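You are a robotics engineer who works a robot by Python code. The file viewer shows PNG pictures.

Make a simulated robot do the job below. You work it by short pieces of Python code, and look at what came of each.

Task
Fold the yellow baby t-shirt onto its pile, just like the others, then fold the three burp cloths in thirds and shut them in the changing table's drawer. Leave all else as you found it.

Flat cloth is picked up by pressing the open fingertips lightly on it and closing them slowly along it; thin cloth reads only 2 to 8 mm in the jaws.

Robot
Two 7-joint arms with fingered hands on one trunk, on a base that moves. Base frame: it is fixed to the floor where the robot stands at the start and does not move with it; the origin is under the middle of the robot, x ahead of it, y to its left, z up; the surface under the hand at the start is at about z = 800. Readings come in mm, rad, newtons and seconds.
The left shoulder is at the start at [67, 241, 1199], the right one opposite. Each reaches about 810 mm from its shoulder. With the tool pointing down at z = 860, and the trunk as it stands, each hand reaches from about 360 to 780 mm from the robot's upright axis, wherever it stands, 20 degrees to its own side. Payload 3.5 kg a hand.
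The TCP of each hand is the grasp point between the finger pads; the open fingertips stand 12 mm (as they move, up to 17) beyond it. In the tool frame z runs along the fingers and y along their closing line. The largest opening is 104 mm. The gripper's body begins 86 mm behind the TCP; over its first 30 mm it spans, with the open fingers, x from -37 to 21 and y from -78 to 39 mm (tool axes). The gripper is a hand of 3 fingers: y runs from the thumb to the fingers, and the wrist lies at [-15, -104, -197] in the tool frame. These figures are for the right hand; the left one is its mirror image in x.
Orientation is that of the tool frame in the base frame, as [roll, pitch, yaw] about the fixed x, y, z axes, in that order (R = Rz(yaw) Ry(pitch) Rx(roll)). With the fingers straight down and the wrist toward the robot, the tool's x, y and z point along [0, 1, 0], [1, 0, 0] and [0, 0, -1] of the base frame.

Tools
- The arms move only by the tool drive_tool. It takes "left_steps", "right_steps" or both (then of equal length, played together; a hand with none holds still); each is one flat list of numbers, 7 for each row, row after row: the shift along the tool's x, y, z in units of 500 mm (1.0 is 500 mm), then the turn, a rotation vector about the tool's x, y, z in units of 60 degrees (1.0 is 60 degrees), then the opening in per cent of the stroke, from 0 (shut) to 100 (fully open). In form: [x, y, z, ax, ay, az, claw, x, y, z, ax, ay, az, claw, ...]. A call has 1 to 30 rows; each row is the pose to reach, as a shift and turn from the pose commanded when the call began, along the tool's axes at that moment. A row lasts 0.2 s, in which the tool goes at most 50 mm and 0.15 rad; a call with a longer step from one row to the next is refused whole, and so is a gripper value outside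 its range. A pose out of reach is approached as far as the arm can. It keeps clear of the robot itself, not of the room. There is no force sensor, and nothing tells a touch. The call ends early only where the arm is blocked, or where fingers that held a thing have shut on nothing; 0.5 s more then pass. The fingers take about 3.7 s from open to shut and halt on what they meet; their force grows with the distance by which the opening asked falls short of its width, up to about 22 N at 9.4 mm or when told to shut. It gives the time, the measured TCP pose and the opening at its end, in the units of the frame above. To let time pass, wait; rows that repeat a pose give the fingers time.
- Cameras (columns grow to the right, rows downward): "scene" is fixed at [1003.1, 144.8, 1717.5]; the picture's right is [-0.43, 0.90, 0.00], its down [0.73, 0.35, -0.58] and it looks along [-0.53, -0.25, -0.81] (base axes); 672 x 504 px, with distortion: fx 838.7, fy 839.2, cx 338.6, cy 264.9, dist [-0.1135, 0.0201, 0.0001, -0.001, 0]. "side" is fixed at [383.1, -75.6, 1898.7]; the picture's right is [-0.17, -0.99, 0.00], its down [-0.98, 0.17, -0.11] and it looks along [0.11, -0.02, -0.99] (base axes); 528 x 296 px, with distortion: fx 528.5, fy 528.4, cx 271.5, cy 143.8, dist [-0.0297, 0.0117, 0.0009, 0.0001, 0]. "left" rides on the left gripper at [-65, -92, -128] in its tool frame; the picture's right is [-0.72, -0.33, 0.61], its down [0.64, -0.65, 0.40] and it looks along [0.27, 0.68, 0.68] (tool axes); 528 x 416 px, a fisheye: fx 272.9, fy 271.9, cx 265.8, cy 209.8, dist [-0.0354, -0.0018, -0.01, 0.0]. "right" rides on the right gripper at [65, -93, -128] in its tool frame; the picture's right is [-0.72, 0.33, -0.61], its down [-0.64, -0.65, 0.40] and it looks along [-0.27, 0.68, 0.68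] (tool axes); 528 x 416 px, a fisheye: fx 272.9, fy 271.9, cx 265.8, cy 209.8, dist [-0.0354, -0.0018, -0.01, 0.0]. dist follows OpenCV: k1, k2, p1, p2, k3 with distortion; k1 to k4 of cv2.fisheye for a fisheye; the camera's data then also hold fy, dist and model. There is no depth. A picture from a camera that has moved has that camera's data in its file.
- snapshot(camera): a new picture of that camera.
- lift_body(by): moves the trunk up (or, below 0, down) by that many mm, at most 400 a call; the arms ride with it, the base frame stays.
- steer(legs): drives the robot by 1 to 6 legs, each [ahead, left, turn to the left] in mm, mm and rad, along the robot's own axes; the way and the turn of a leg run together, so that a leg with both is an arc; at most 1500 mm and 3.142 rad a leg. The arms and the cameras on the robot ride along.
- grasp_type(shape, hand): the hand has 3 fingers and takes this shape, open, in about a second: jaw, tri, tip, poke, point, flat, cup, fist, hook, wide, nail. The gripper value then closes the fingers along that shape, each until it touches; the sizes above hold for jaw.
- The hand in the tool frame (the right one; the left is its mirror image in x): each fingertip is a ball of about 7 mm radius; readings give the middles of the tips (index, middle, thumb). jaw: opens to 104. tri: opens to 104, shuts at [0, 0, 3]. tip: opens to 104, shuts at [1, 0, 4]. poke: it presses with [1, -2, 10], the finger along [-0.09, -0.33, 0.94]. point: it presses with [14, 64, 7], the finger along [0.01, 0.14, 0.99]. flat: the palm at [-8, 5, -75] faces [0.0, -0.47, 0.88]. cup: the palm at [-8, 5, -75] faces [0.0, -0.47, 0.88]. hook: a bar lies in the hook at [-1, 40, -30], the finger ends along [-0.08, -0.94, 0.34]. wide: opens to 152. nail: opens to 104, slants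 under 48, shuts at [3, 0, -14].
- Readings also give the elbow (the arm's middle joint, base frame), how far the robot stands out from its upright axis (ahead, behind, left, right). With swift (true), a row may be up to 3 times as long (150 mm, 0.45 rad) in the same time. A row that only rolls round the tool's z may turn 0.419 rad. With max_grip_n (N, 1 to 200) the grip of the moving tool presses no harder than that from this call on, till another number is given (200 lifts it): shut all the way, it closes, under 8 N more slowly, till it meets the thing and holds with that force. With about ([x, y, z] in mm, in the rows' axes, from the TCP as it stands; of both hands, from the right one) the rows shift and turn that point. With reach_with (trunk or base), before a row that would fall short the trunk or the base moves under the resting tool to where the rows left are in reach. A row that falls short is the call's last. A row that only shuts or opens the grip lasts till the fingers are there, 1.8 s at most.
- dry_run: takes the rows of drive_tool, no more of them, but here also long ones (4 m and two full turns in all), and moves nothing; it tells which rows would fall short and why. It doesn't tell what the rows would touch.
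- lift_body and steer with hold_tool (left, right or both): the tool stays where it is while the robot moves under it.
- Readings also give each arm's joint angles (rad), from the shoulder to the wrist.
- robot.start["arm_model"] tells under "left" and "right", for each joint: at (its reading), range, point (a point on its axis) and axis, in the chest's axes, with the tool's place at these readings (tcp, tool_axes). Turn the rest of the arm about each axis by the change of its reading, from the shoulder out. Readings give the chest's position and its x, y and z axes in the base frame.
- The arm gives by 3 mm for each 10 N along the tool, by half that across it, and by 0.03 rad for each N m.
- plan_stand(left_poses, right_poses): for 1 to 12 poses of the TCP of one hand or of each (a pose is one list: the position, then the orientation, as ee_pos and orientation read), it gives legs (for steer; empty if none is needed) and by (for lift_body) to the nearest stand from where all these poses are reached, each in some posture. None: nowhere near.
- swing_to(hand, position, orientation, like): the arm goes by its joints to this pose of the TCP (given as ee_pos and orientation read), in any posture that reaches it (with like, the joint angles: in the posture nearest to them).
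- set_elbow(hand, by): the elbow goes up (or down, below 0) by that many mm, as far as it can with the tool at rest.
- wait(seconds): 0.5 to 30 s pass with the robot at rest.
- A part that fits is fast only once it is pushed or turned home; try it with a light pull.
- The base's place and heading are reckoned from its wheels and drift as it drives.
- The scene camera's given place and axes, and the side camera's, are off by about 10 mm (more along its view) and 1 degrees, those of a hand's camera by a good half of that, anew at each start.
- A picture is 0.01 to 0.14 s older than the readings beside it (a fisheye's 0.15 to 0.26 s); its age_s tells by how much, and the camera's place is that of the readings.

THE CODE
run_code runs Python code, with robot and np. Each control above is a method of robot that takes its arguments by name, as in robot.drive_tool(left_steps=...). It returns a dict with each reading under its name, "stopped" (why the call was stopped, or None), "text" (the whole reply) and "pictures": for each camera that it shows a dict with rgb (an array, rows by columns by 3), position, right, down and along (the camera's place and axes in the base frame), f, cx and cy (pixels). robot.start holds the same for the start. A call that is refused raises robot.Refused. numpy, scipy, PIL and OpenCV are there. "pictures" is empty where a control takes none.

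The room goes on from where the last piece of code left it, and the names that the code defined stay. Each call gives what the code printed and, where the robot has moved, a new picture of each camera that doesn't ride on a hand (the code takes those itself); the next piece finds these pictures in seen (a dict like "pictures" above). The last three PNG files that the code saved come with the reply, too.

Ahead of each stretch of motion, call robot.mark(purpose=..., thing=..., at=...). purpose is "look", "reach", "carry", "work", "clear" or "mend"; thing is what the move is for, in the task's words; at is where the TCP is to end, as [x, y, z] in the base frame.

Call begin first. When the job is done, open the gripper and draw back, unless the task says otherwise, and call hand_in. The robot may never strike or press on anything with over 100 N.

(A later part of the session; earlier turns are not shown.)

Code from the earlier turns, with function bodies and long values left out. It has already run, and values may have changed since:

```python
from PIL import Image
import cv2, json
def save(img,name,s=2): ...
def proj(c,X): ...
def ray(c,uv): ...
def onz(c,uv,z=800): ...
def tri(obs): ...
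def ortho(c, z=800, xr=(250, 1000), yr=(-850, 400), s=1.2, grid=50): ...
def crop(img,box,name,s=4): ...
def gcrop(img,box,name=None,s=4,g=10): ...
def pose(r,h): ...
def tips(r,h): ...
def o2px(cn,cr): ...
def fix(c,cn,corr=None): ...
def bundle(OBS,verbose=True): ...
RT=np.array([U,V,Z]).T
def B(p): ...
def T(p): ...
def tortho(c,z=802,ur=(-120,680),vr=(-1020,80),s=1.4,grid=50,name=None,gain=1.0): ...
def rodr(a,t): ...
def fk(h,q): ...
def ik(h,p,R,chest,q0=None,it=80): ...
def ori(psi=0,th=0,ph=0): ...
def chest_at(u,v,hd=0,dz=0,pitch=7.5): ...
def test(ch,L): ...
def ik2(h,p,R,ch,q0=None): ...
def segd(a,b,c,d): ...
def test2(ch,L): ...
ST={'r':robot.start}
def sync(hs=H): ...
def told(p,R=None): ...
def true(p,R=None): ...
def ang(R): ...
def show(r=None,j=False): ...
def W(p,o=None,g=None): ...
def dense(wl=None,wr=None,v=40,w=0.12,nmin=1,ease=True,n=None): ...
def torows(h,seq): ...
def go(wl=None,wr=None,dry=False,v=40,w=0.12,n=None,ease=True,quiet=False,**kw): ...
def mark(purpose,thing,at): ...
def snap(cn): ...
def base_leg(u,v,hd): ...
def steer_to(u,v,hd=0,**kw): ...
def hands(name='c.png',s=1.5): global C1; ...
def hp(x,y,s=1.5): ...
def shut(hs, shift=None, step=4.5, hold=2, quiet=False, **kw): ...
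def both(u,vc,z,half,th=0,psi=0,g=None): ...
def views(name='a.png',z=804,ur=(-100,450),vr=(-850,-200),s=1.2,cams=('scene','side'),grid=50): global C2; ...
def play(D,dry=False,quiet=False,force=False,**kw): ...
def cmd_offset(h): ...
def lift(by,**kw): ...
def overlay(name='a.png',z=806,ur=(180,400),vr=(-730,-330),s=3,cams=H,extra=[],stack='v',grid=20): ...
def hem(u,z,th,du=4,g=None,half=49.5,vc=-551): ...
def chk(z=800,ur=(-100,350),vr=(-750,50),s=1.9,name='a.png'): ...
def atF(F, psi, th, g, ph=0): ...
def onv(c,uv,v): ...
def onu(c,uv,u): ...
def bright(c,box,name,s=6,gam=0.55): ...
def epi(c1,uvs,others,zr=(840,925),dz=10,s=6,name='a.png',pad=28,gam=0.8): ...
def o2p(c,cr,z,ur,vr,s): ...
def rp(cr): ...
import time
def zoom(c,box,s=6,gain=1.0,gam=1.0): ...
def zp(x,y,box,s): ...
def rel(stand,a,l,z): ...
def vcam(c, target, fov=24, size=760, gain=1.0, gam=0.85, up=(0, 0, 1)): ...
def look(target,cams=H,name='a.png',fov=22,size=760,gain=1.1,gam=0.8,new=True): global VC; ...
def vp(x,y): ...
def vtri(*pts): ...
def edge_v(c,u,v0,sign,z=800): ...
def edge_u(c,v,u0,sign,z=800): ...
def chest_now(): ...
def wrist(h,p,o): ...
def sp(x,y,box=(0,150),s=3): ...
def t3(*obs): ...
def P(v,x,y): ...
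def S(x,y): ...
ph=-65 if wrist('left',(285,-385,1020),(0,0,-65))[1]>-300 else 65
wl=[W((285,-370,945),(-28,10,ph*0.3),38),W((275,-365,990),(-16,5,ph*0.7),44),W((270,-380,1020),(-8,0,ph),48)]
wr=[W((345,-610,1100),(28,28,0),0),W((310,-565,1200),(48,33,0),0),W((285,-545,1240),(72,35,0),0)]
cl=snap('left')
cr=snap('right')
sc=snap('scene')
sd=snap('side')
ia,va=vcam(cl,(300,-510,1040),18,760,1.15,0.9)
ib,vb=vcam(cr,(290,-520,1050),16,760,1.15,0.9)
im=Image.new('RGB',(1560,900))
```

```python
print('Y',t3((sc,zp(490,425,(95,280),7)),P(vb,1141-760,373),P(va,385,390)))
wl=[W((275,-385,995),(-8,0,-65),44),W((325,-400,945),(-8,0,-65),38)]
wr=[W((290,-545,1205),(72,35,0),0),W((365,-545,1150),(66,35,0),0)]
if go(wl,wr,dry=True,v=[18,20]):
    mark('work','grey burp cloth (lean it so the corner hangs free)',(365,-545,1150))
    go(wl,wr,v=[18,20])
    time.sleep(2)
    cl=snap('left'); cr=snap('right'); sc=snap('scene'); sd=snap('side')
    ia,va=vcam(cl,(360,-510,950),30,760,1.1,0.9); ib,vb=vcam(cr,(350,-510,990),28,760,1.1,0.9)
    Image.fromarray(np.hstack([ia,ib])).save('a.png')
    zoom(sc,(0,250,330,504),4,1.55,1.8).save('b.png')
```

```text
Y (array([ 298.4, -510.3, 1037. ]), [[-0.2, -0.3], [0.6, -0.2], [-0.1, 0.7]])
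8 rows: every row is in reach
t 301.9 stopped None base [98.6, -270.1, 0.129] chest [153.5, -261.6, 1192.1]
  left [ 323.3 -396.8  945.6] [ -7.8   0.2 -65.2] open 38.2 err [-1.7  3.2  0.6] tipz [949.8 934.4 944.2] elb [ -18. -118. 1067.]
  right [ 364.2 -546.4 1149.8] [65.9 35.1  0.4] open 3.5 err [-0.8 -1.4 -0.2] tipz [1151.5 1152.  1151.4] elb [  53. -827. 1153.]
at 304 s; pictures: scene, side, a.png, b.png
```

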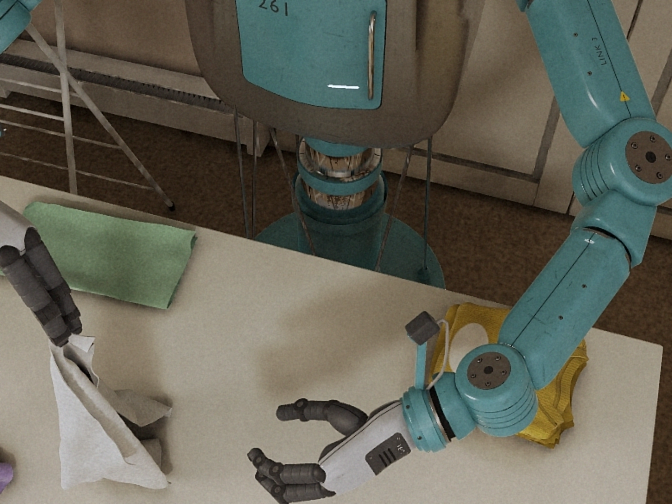

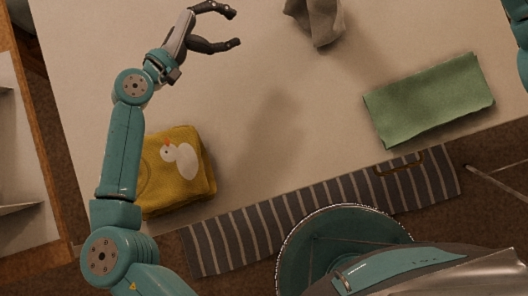

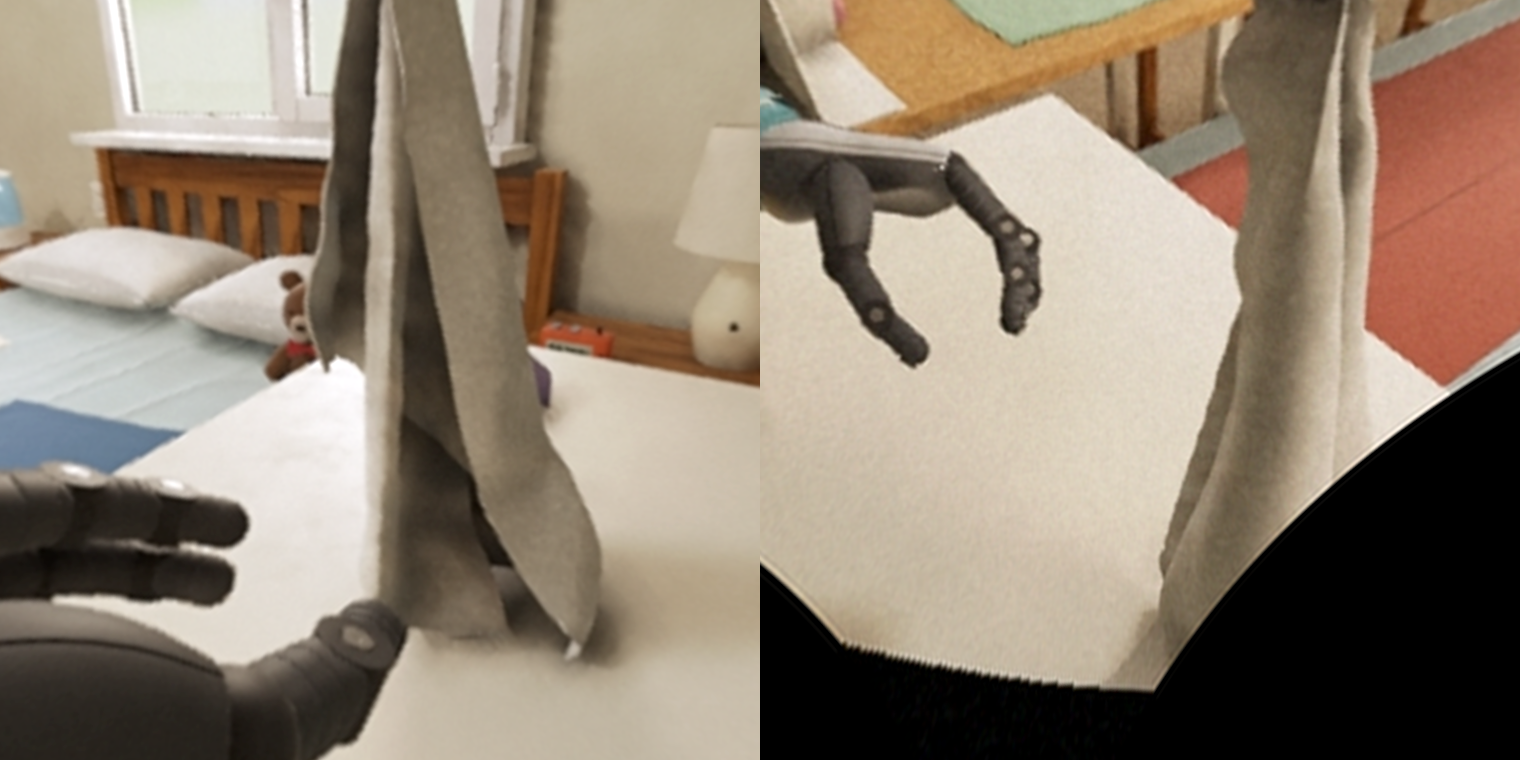

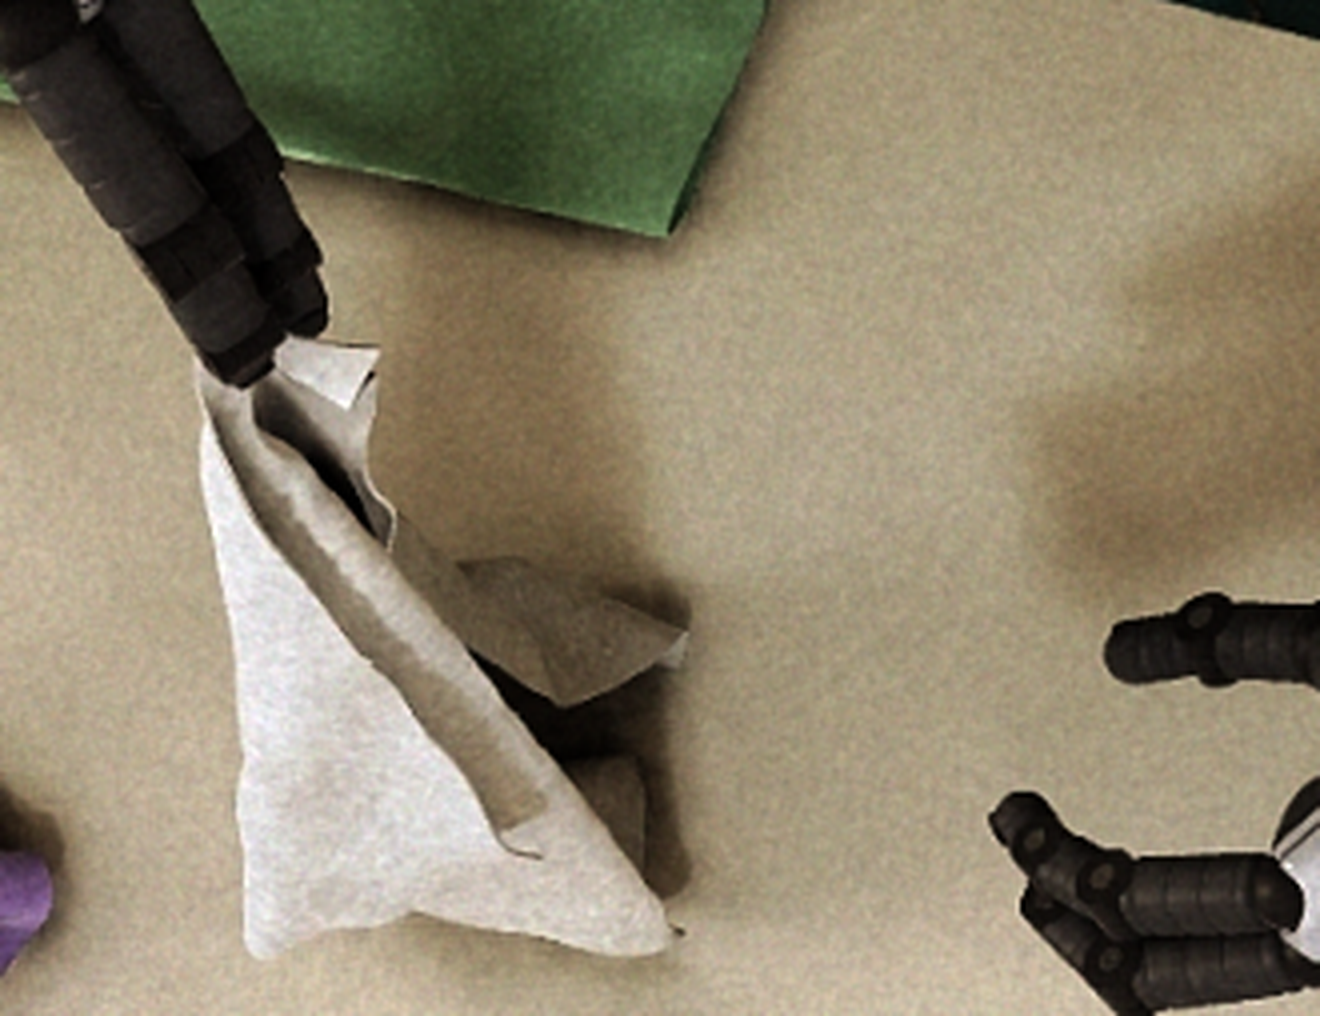

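```python
import time
show()
```

```text
t 301.9 stopped None base [98.6, -270.1, 0.129] chest [153.5, -261.6, 1192.1]
  left [ 323.3 -396.8  945.6] [ -7.8   0.2 -65.2] open 38.2 err [-1.7  3.2  0.6] tipz [949.8 934.4 944.2] elb [ -18. -118. 1067.]
  right [ 364.2 -546.4 1149.8] [65.9 35.1  0.4] open 3.5 err [-0.8 -1.4 -0.2] tipz [1151.5 1152.  1151.4] elb [  53. -827. 1153.]
at 304 s; pictures: none, as the robot has not moved
```

```python
sc=snap('scene'); sd=snap('side'); cl=snap('left'); cr=snap('right')
Image.fromarray(sc['rgb']).resize((1344,1008),Image.LANCZOS).save('a.png')
va_im,va=vcam(cl,(372,-520,950),fov=22,size=760,gain=1.0,gam=1.0)
vb_im,vb=vcam(sc,(372,-520,950),fov=7,size=760,gain=1.4,gam=1.5)
Image.fromarray(np.hstack([va_im,vb_im])).save('b.png')
hands()
```

```text
at 305 s; pictures: a.png, b.png, c.png
```

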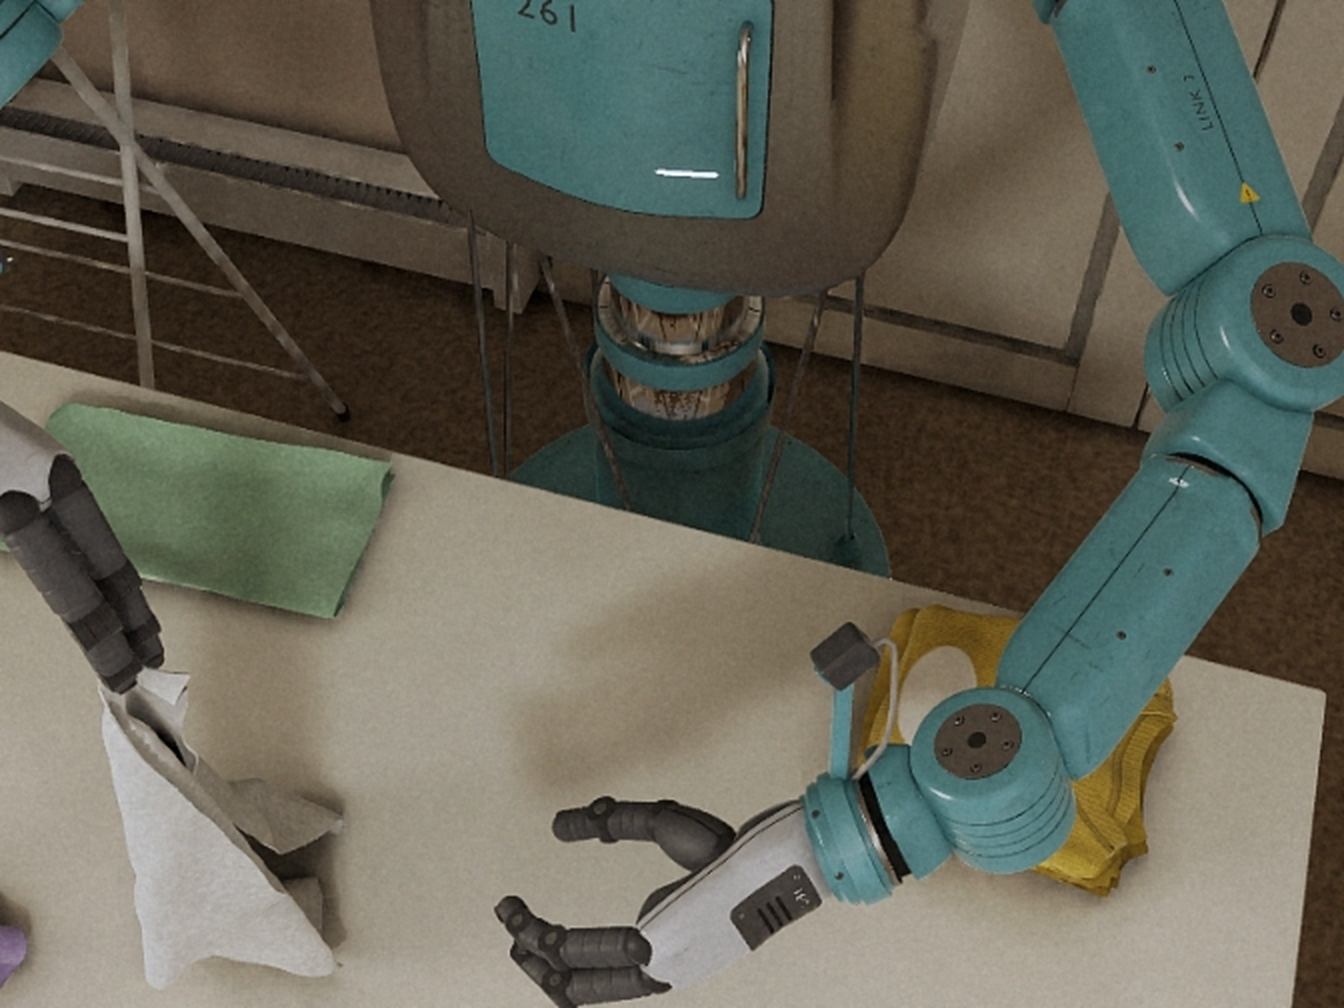

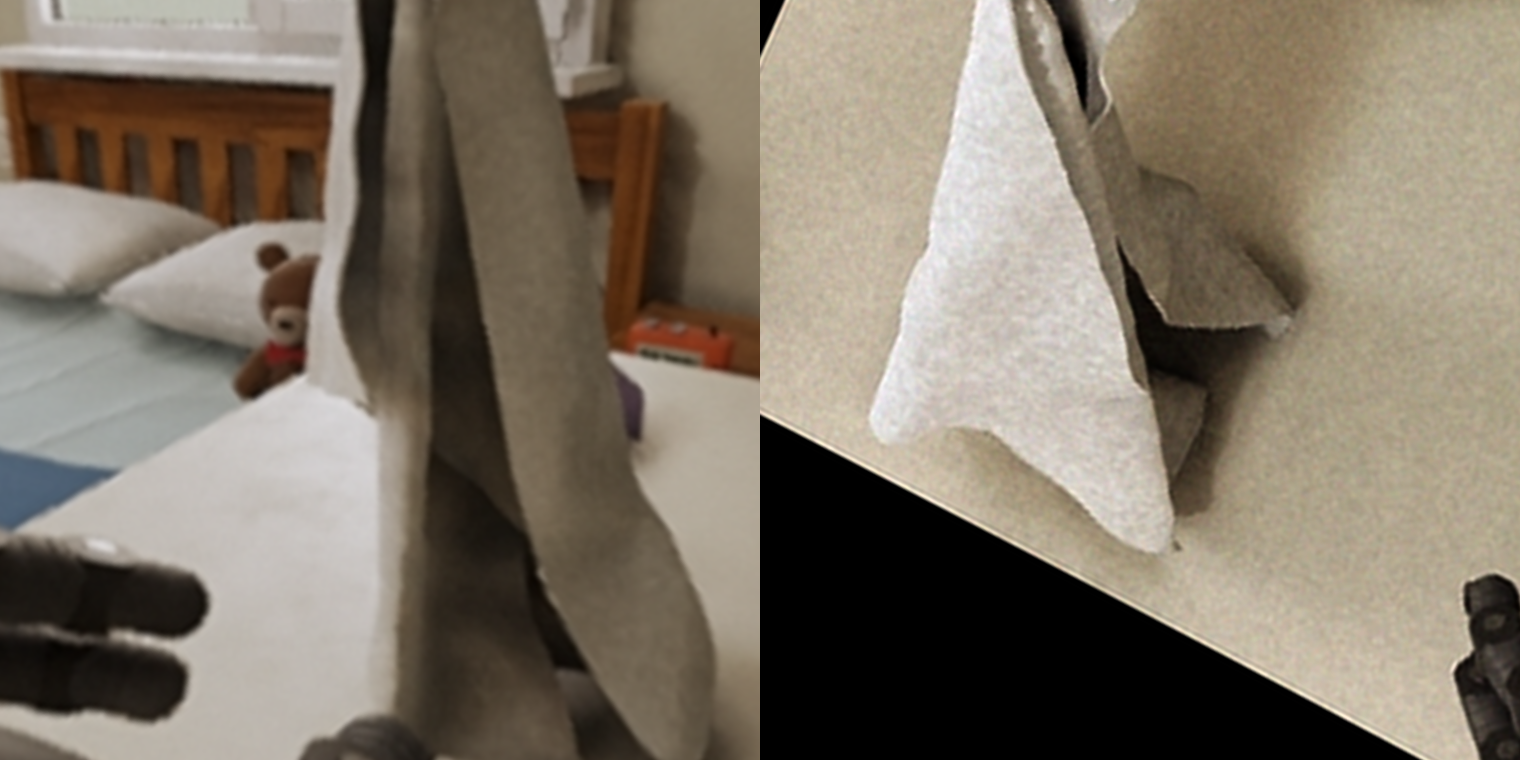

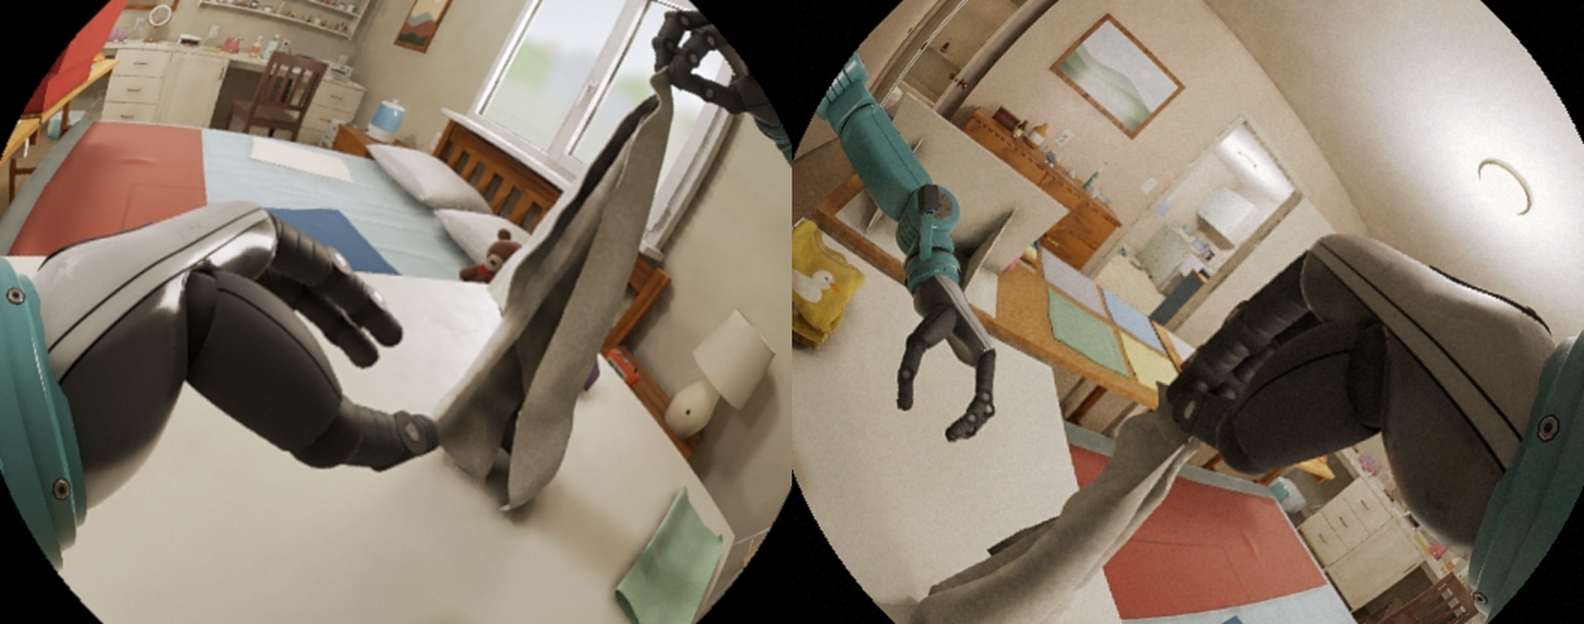

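```python
print(t3(P(vb,385,390),P(va,373,412)))
va2_im,va2=vcam(cl,(372,-520,950),fov=10,size=760,gain=1.0,gam=1.0)
vb2_im,vb2=vcam(sc,(372,-520,950),fov=3.3,size=760,gain=1.5,gam=2.0)
Image.fromarray(np.hstack([va2_im,vb2_im])).save('b.png')
vs_im,vs=vcam(sd,(350,-520,950),fov=9,size=760,gain=1.2,gam=1.2,up=(1,0,0))
vr_im,vr=vcam(cr,(350,-520,950),fov=22,size=760,gain=1.0,gam=1.0,up=(1,0,0))
Image.fromarray(np.hstack([vs_im,vr_im])).save('a.png')
print(T(np.array(cl['position'])),T(np.array(sc['position'])),T(np.array(cr['position'])))
```

```text
(array([ 371.6, -518.5,  941.2]), [[0.8, 1.8], [1.8, 0.2]])
[ 237.12124911 -298.12287004 1055.76708685] [ 627.6380666  -238.29030301 1711.52066125] [ 241.80836129 -653.78630942 1208.08298613]
at 305 s; pictures: b.png, a.png
```

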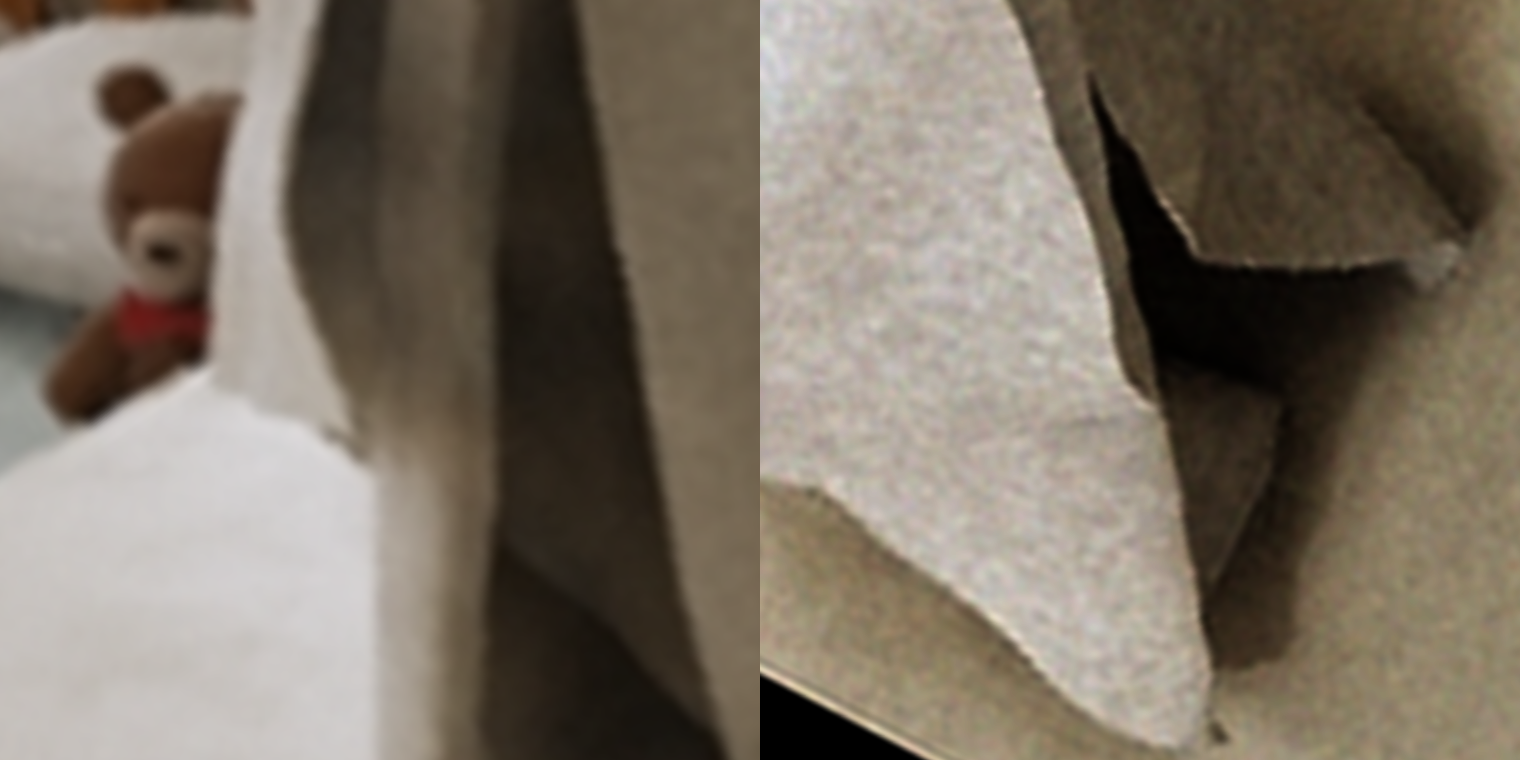

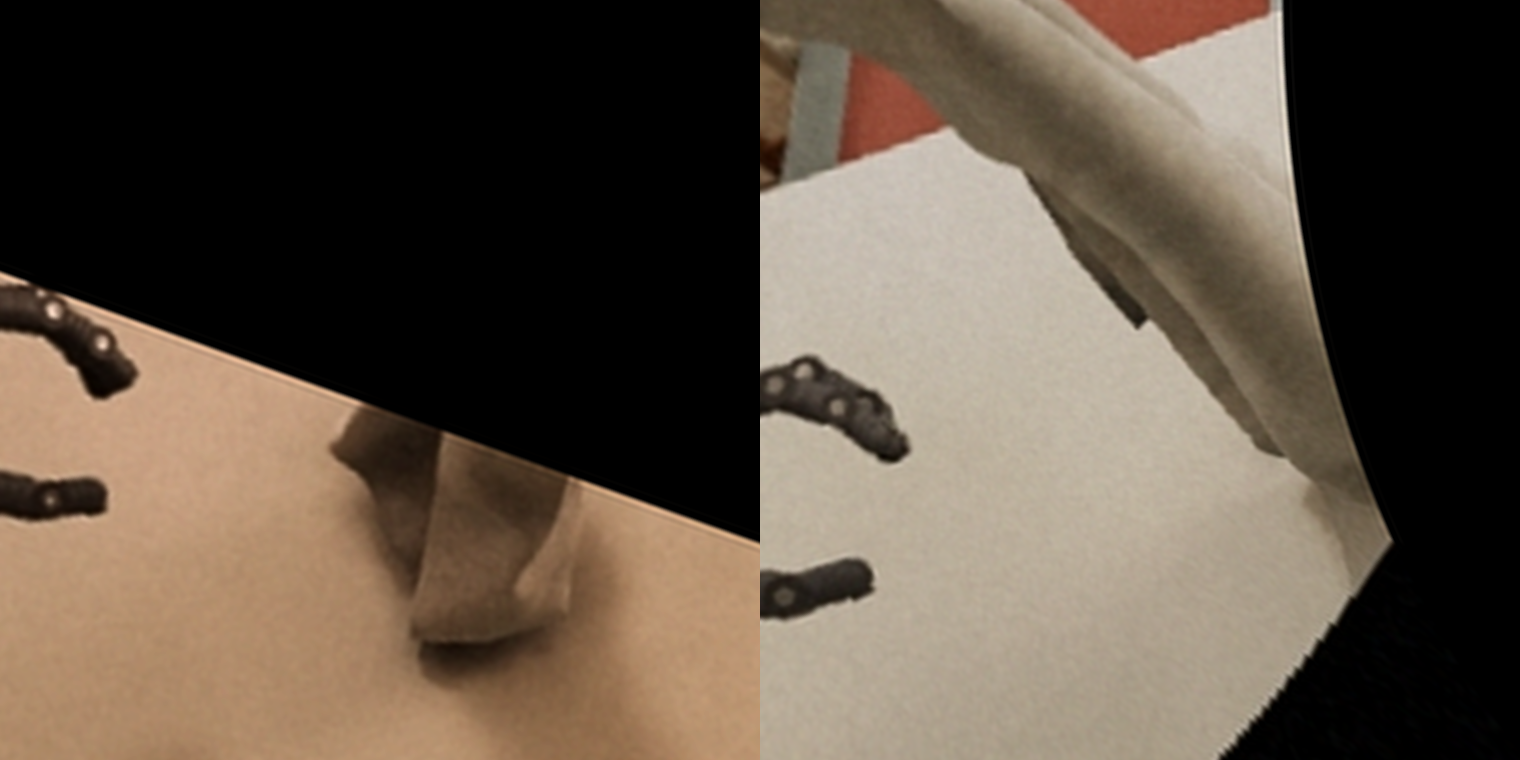

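```python
print('Y', t3(P(vb2,395,410),P(va2,368,462)))
print('Y+r', t3(P(vb2,395,410),P(va2,368,462),P(vr,380,325)))
print('l+r', t3(P(va2,368,462),P(vr,380,325)))
def vproj(v,p):
    q=proj(v['c'],B(np.array(p,float)))
    d=np.linalg.norm(v['uv']-q,axis=2); y,x=np.unravel_index(d.argmin(),d.shape); return int(x),int(y),round(float(d.min()),1)
print(vproj(vr,(371.6,-518.5,941.2)))
def ray_pts(obs,zs):
    return [T(onz(obs[0],obs[1],z)) for z in zs]
for nm,ob in [('r corner',P(vr,380,325))]:
    for z in range(800,1000,20):
        p=T(onz(ob[0],ob[1],z)); print(nm,z,np.round(p),vproj(va,p),vproj(vb,p))
```

```text
Y (array([ 371.2, -518.1,  940. ]), [[0.6, 1.3], [1.3, 0.2]])
Y+r (array([ 371.9, -516.9,  941.7]), [[1.0, 1.6], [1.1, -1.6], [-1.4, 0.5]])
l+r (array([ 372.8, -515.9,  940.7]), [[-0.5, -1.4], [-1.2, 0.3]])
(388, 330, 0.1)
r corner 800 [[ 444. -442.  800.]] (79, 759, 17.4) (371, 759, 44.2)
r corner 820 [[ 434. -453.  820.]] (111, 759, 4.8) (375, 759, 25.4)
r corner 840 [[ 424. -463.  840.]] (148, 723, 0.1) (378, 759, 6.1)
r corner 860 [[ 414. -473.  860.]] (189, 665, 0.1) (380, 711, 0.0)
r corner 880 [[ 404. -484.  880.]] (231, 605, 0.1) (381, 640, 0.1)
r corner 900 [[ 395. -494.  900.]] (274, 543, 0.1) (383, 567, 0.2)
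r corner 920 [[ 385. -504.  920.]] (318, 480, 0.1) (384, 492, 0.1)
r corner 940 [[ 375. -515.  940.]] (363, 415, 0.1) (385, 414, 0.2)
r corner 960 [[ 365. -525.  960.]] (410, 348, 0.1) (387, 335, 0.1)
r corner 980 [[ 355. -536.  980.]] (458, 279, 0.1) (388, 254, 0.1)
at 305 s; pictures: none, as the robot has not moved
```

```python
def curve3(c1pts,c2pts):
    # closest approach of two polylines of rays
    def dn(pts):
        c=pts[0][0]; uv=np.array([p[1] for p in pts]); s=np.r_[0,np.cumsum(np.linalg.norm(np.diff(uv,axis=0),axis=1))]
        t=np.linspace(0,s[-1],200); return c,np.c_[np.interp(t,s,uv[:,0]),np.interp(t,s,uv[:,1])]
    c1,u1=dn(c1pts); c2,u2=dn(c2pts)
    out=[]
    d2=onz(c2,u2,800)-np.array(c2['position']); d2/=np.linalg.norm(d2,axis=1)[:,None]
    for q in u1[::20].tolist()+[u1[-1].tolist()]:
        d1=onz(c1,np.array(q),800)-np.array(c1['position']); d1/=np.linalg.norm(d1)
        n=np.cross(d1,np.array(c2['position'])-np.array(c1['position'])); n/=np.linalg.norm(n)
        j=np.abs(d2@n).argmin()
        X,e=tri([(c1,np.array(q)),(c2,u2[j])]); out.append((np.round(T(X),1),j,e))
    return out
flapS=[P(vb2,x-760,y) for x,y in [(1155,410),(1120,370),(1110,290),(1085,215),(1060,150),(1040,70),(1010,2)]]
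flapL=[P(va2,x,y) for x,y in [(368,462),(335,375),(300,290),(285,220),(292,130),(322,2)]]+[P(va,x,y) for x,y in [(358,150),(360,60),(358,2)]]
for o in curve3(flapS,flapL): print('flap',o)
foldS=[P(vb2,x-760,y) for x,y in [(1212,690),(1195,570),(1165,410),(1130,260),(1095,90),(1075,2)]]
foldL=[P(va,x,y) for x,y in [(410,700),(415,600),(420,480),(420,380),(420,200),(425,50)]]
for o in curve3(foldS,foldL): print('fold',o)
fold2L=[P(va,x,y) for x,y in [(385,700),(380,600),(378,480),(378,380),(382,200),(392,50)]]
for o in curve3(foldS,fold2L): print('fold far side',o)
print('far lower fold', t3(P(vb,125,440),P(va,310,378)))
```

```text
Traceback (most recent call last):
  File "code148", line 18, in <module>
    for o in curve3(flapS,flapL): print('flap',o)
             ~~~~~~^^^^^^^^^^^^^
  File "code148", line 13, in curve3
    j=np.abs(d2@n).argmin()
             ~~^~
ValueError: matmul: Input operand 1 has a mismatch in its core dimension 0, with gufunc signature (n?,k),(k,m?)->(n?,m?) (size 1 is different from 3)
at 305 s; pictures: none, as the robot has not moved
```

```python
def curve3(c1pts,c2pts):
    def dn(pts):
        c=pts[0][0]; uv=np.array([p[1] for p in pts]); s=np.r_[0,np.cumsum(np.linalg.norm(np.diff(uv,axis=0),axis=1))]
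        t=np.linspace(0,s[-1],200); return c,np.c_[np.interp(t,s,uv[:,0]),np.interp(t,s,uv[:,1])]
    c1,u1=dn(c1pts); c2,u2=dn(c2pts)
    out=[]
    rd=lambda c,uv:(lambda d:d/np.linalg.norm(d,axis=1)[:,None])(np.reshape(onz(c,uv,800),(-1,3))-np.array(c['position']))
    d2=rd(c2,u2)
    for q in u1[::20].tolist()+[u1[-1].tolist()]:
        d1=rd(c1,np.array(q))[0]
        n=np.cross(d1,np.array(c2['position'])-np.array(c1['position'])); n/=np.linalg.norm(n)
        j=np.abs(d2@n).argmin()
        X,e=tri([(c1,np.array(q)),(c2,u2[j])]); out.append((np.round(T(X),1),int(j)))
    return out
for o in curve3(flapS,flapL): print('flap',o)
foldS=[P(vb2,x-760,y) for x,y in [(1212,690),(1195,570),(1165,410),(1130,260),(1095,90),(1075,2)]]
foldL=[P(va,x,y) for x,y in [(410,700),(415,600),(420,480),(420,380),(420,200),(425,50)]]
for o in curve3(foldS,foldL): print('fold',o)
fold2L=[P(va,x,y) for x,y in [(385,700),(380,600),(378,480),(378,380),(382,200),(392,50)]]
for o in curve3(foldS,fold2L): print('fold far side',o)
print('far lower fold', t3(P(vb,125,440),P(va,310,378)))
```

```text
flap (array([ 377.3, -511.3,  961.6]), 36)
flap (array([ 381.1, -512.5,  974.2]), 59)
flap (array([ 381.3, -514.3,  983.4]), 75)
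flap (array([ 380.3, -516.3,  991.2]), 89)
flap (array([ 380. , -519.1,  997.7]), 101)
flap (array([ 380.5, -521. , 1006.7]), 117)
flap (array([ 381.1, -523.1, 1015.2]), 132)
flap (array([ 381.7, -524.5, 1024.4]), 148)
flap (array([ 382.2, -525.8, 1033.8]), 164)
flap (array([ 383. , -527.4, 1042.6]), 179)
flap (array([ 384.2, -528.9, 1050.9]), 193)
fold (array([ 359.6, -518.1,  837. ]), 0)
fold (array([ 359.8, -520.3,  856.9]), 15)
fold (array([ 360.2, -522.3,  877.6]), 32)
fold (array([ 360.8, -524.5,  897. ]), 49)
fold (array([ 361.4, -526.6,  916.3]), 67)
fold (array([ 362.7, -528.3,  935.8]), 86)
fold (array([ 364.1, -529.9,  955.5]), 106)
fold (array([ 365.3, -531.3,  973.7]), 125)
fold (array([ 366.4, -532.7,  991.5]), 144)
fold (array([ 367.3, -534.3, 1008. ]), 162)
fold (array([ 368. , -536. , 1022.7]), 178)
fold far side (array([ 365.9, -511.5,  856.2]), 12)
fold far side (array([ 367.4, -512.3,  881.1]), 32)
fold far side (array([ 368.6, -513.4,  903.8]), 52)
fold far side (array([ 369.6, -515.1,  923.8]), 71)
fold far side (array([ 370.6, -516.6,  943.7]), 91)
fold far side (array([ 371.6, -518.6,  961.7]), 110)
fold far side (array([ 372.5, -520.6,  979.2]), 129)
fold far side (array([ 373.1, -522.6,  995.6]), 147)
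fold far side (array([ 373.5, -524.7, 1010.9]), 164)
fold far side (array([ 373.8, -526.9, 1025.3]), 180)
fold far side (array([ 374.1, -529.1, 1038.8]), 195)
far lower fold (array([ 429.2, -563.9,  923.5]), [[0.1, 0.2], [0.2, 0.0]])
at 305 s; pictures: none, as the robot has not moved
```

```python
r=ST['r']; p,R=pose(r,'left'); tl=(tips(r,'left')-p)@R; print(np.round(tl,1))
def Rt(o): return RT.T@ori(*o)
def tcp_for(pt,o,off): return np.array(pt,float)-Rt(o)@np.array(off,float)
oL=(35,0,-68)
print(np.round(Rt(oL),2))
th=tl[2]
for q in [(353,-498,961),(367,-520,960),(377,-529,959),(385,-533.5,958)]:
    print(q,np.round(tcp_for(q,oL,th),1), wrist('left',tcp_for(q,oL,th),oL))
go([W(tcp_for((353,-498,961),oL,th),oL,38),W(tcp_for((385,-533.5,958),oL,th),oL,38),W((385,-440,1060),(15,15,-40),0),W((395,-350,1175),(-15,25,0),0)],
   [W((365,-545,1150),(66,35),0),W((365,-545,1150),(66,35),0),W((380,-552,1165),(45,30),0),W((395,-558,1175),(20,25),0)],dry=True)
```

```text
[[ -6.4  25.1   4.1]
 [ 10.1  26.7   5.1]
 [  0.3 -26.8   2.4]]
[[-0.21  0.82  0.53]
 [ 0.31  0.57 -0.76]
 [-0.93  0.   -0.37]]
(353, -498, 961) [ 373.7 -480.9  962.2] [ 181. -386. 1022.]
(367, -520, 960) [ 387.7 -502.9  961.2] [ 195. -408. 1021.]
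(377, -529, 959) [ 397.7 -511.9  960.2] [ 205. -417. 1020.]
(385, -533.5, 958) [ 405.7 -516.4  959.2] [ 213. -422. 1019.]
22 rows: every row is in reach
at 305 s; pictures: scene, side
```

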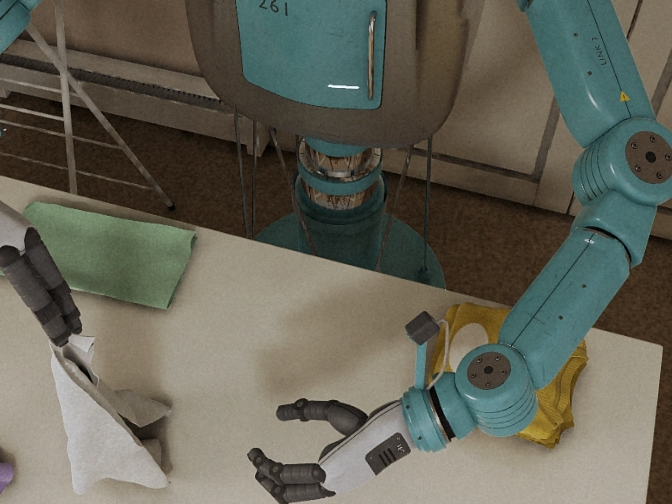

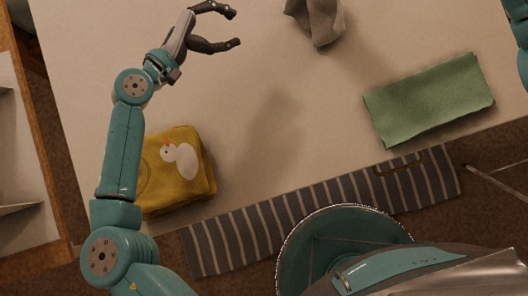

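```python
mark('reach','grey burp cloth, second corner',tcp_for((385,-533.5,958),oL,th))
go([W(tcp_for((355,-502,961),oL,th),oL,38)],None,v=30)
sc=snap('scene'); cl=snap('left'); cr=snap('right')
va_im,va=vcam(cl,(375,-520,955),fov=20,size=760,gain=1.0,gam=1.0)
vb_im,vb=vcam(sc,(375,-520,955),fov=4,size=760,gain=1.5,gam=1.6)
vr_im,vr=vcam(cr,(375,-520,955),fov=12,size=760,gain=1.0,gam=1.0,up=(1,0,0))
def dots(im,v,pts,col=(255,0,0),r=4):
    for p in pts:
        x,y,d=vproj(v,p)
        if d<1: cv2.circle(im,(x,y),r,col,1)
tp=T(true(tips(ST['r'],'left'))); print(np.round(tp,1))
for im,v in [(va_im,va),(vb_im,vb),(vr_im,vr)]:
    dots(im,v,tp); dots(im,v,[(372,-517,941.5)],(0,0,255)); dots(im,v,[(367,-520,960),(377,-529,959),(385,-533.5,958)],(0,255,0))
Image.fromarray(np.hstack([va_im,vb_im])).save('b.png'); Image.fromarray(vr_im).save('a.png')
```

```text
t 307.8 stopped None base [98.6, -270.1, 0.129] chest [153.8, -261.6, 1191.3]
  left [ 374.8 -482.3  964. ] [ 35.1  -0.2 -68.1] open 38.0 err [-0.9  2.6  1.8] tipz [968.3 952.6 962.9] elb [ -47. -239.  959.]
  right [ 364.9 -546.4 1150.4] [65.9 35.1  0.4] open 3.5 err [-0.1 -1.4  0.4] tipz [1152.1 1152.6 1152. ] elb [  53. -826. 1154.]
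[[ 398.9 -472.9  968.3]
 [ 397.2 -467.7  952.6]
 [ 354.1 -499.4  962.9]]
at 308 s; pictures: scene, side, b.png, a.png
```

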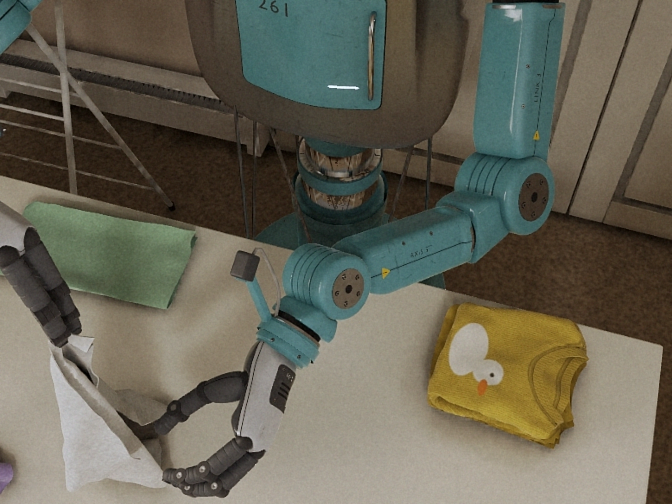

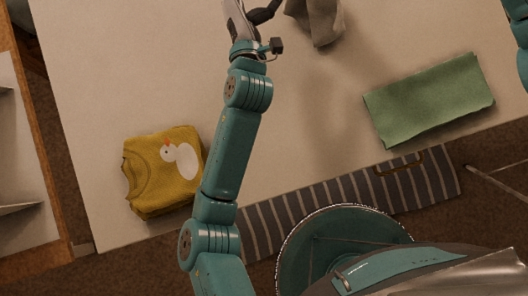

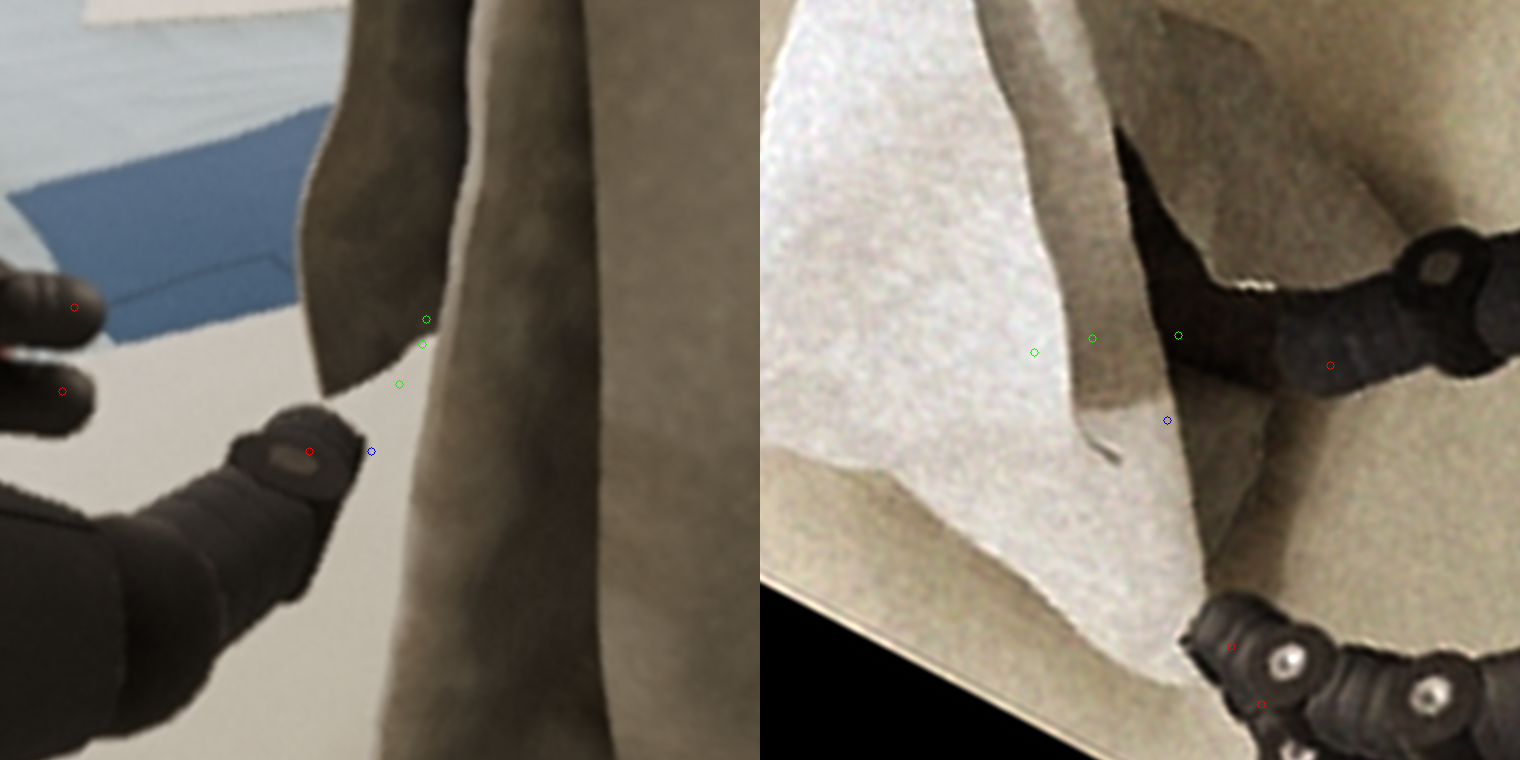

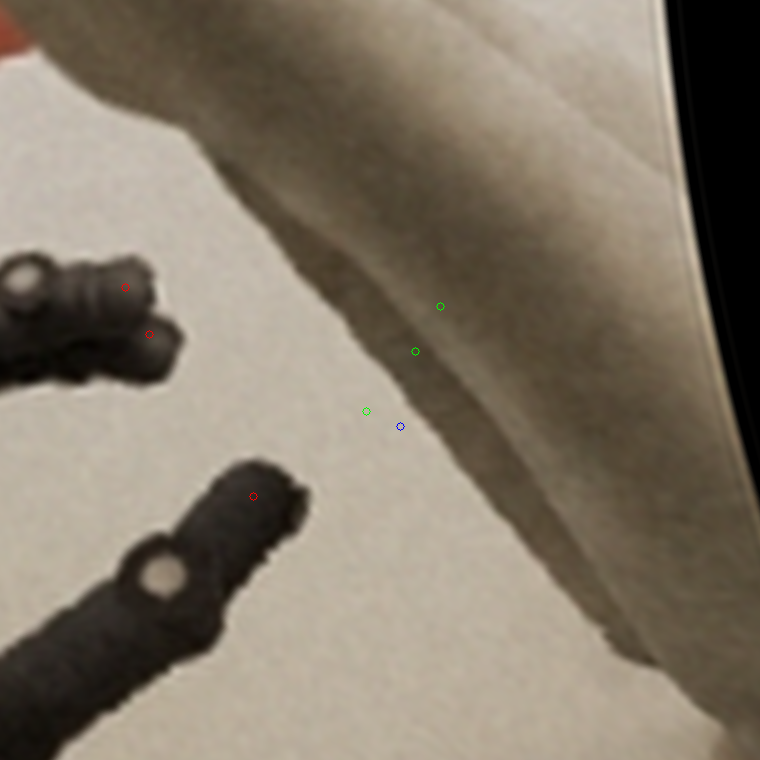

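```python
Yold=t3(P(vb,1120-760,463),P(va,323,397)); print(Yold)
ims=[]
for i in range(3):
    cl=snap('left'); sc=snap('scene')
    va_im,va=vcam(cl,(375,-520,955),fov=20,size=500,gain=1.0,gam=1.0)
    vb_im,vb=vcam(sc,(375,-520,955),fov=4,size=500,gain=1.5,gam=1.6)
    ims.append(np.vstack([va_im,vb_im])); time.sleep(0.35)
Image.fromarray(np.hstack(ims)).save('b.png')
```

```text
(array([ 384.4, -513.3,  946.8]), [[0.9, 0.4], [1.3, 0.3]])
at 308 s; pictures: b.png
```

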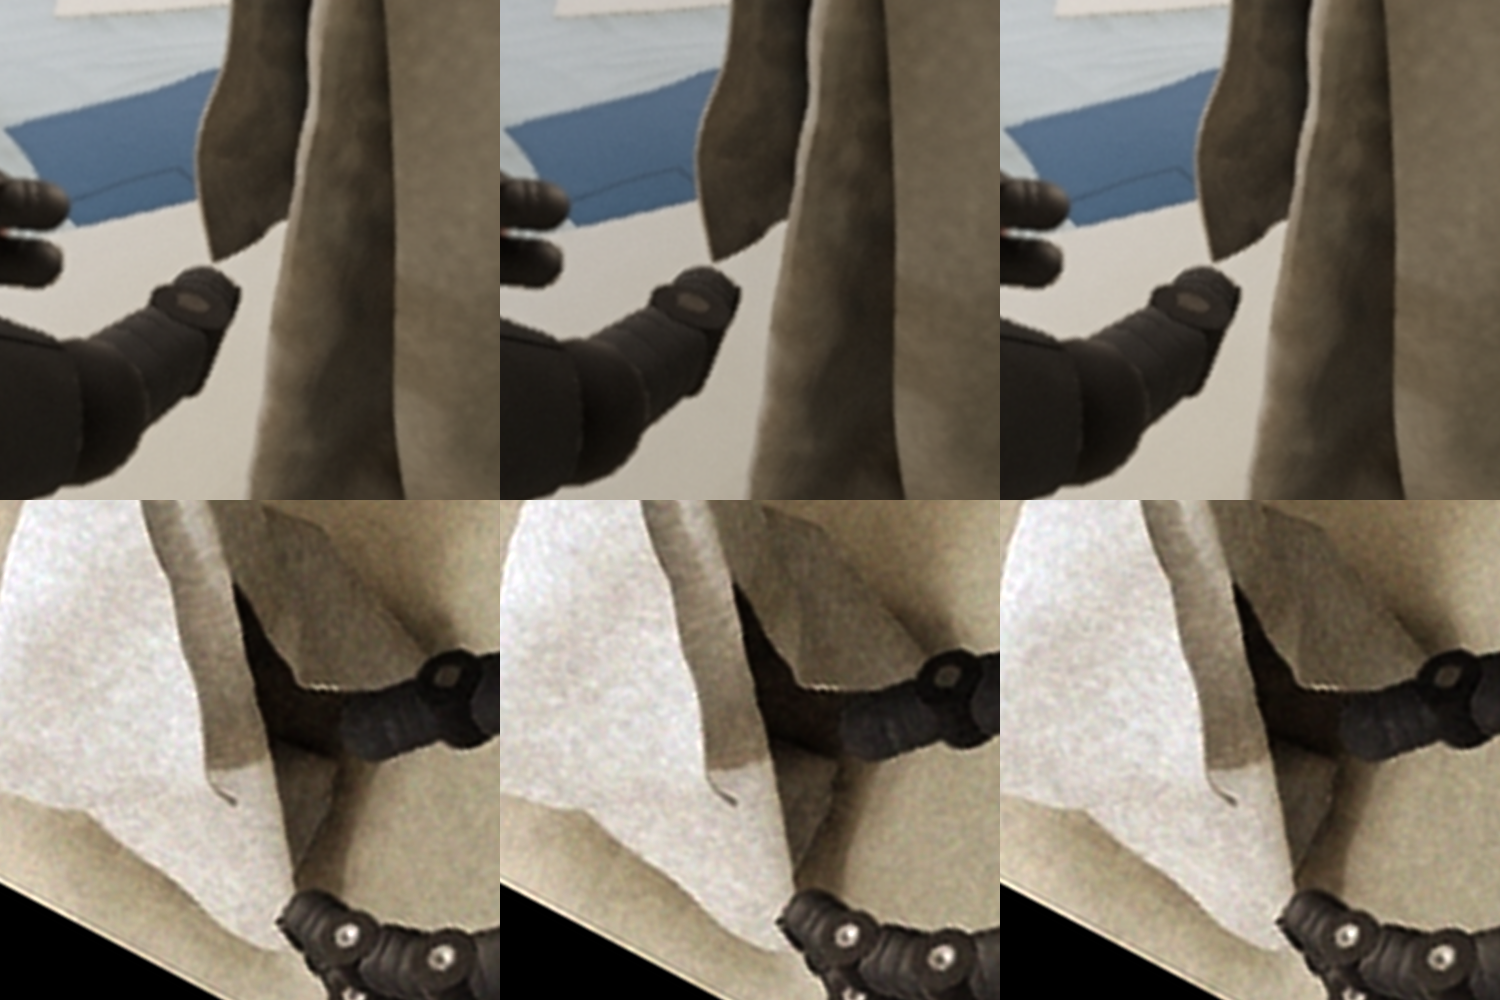

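```python
e=np.array([1,-2.6,-1.8])
go([W(tcp_for(np.array((374,-516.5,963))+e,oL,th),oL,38),W(tcp_for(np.array((385,-526,963))+e,oL,th),oL,38),W(tcp_for(np.array((392,-531.5,963))+e,oL,th),oL,38)],None,v=12)
sc=snap('scene'); cl=snap('left')
va_im,va=vcam(cl,(390,-525,960),fov=20,size=760,gain=1.0,gam=1.0)
vb_im,vb=vcam(sc,(390,-525,960),fov=4,size=760,gain=1.5,gam=1.6)
Image.fromarray(np.hstack([va_im,vb_im])).save('b.png')
```

```text
t 309.5 stopped None base [98.6, -270.1, 0.129] chest [153.7, -261.6, 1191.3]
  left [ 412.4 -514.3  963.4] [ 35.   -0.1 -68. ] open 38.0 err [-1.3  2.7  1. ] tipz [967.8 952.1 962.3] elb [ -19. -279.  981.]
  right [ 364.8 -546.5 1150.4] [65.9 35.1  0.4] open 3.5 err [-0.2 -1.5  0.4] tipz [1152.1 1152.6 1152. ] elb [  53. -826. 1154.]
at 309 s; pictures: scene, side, b.png
```

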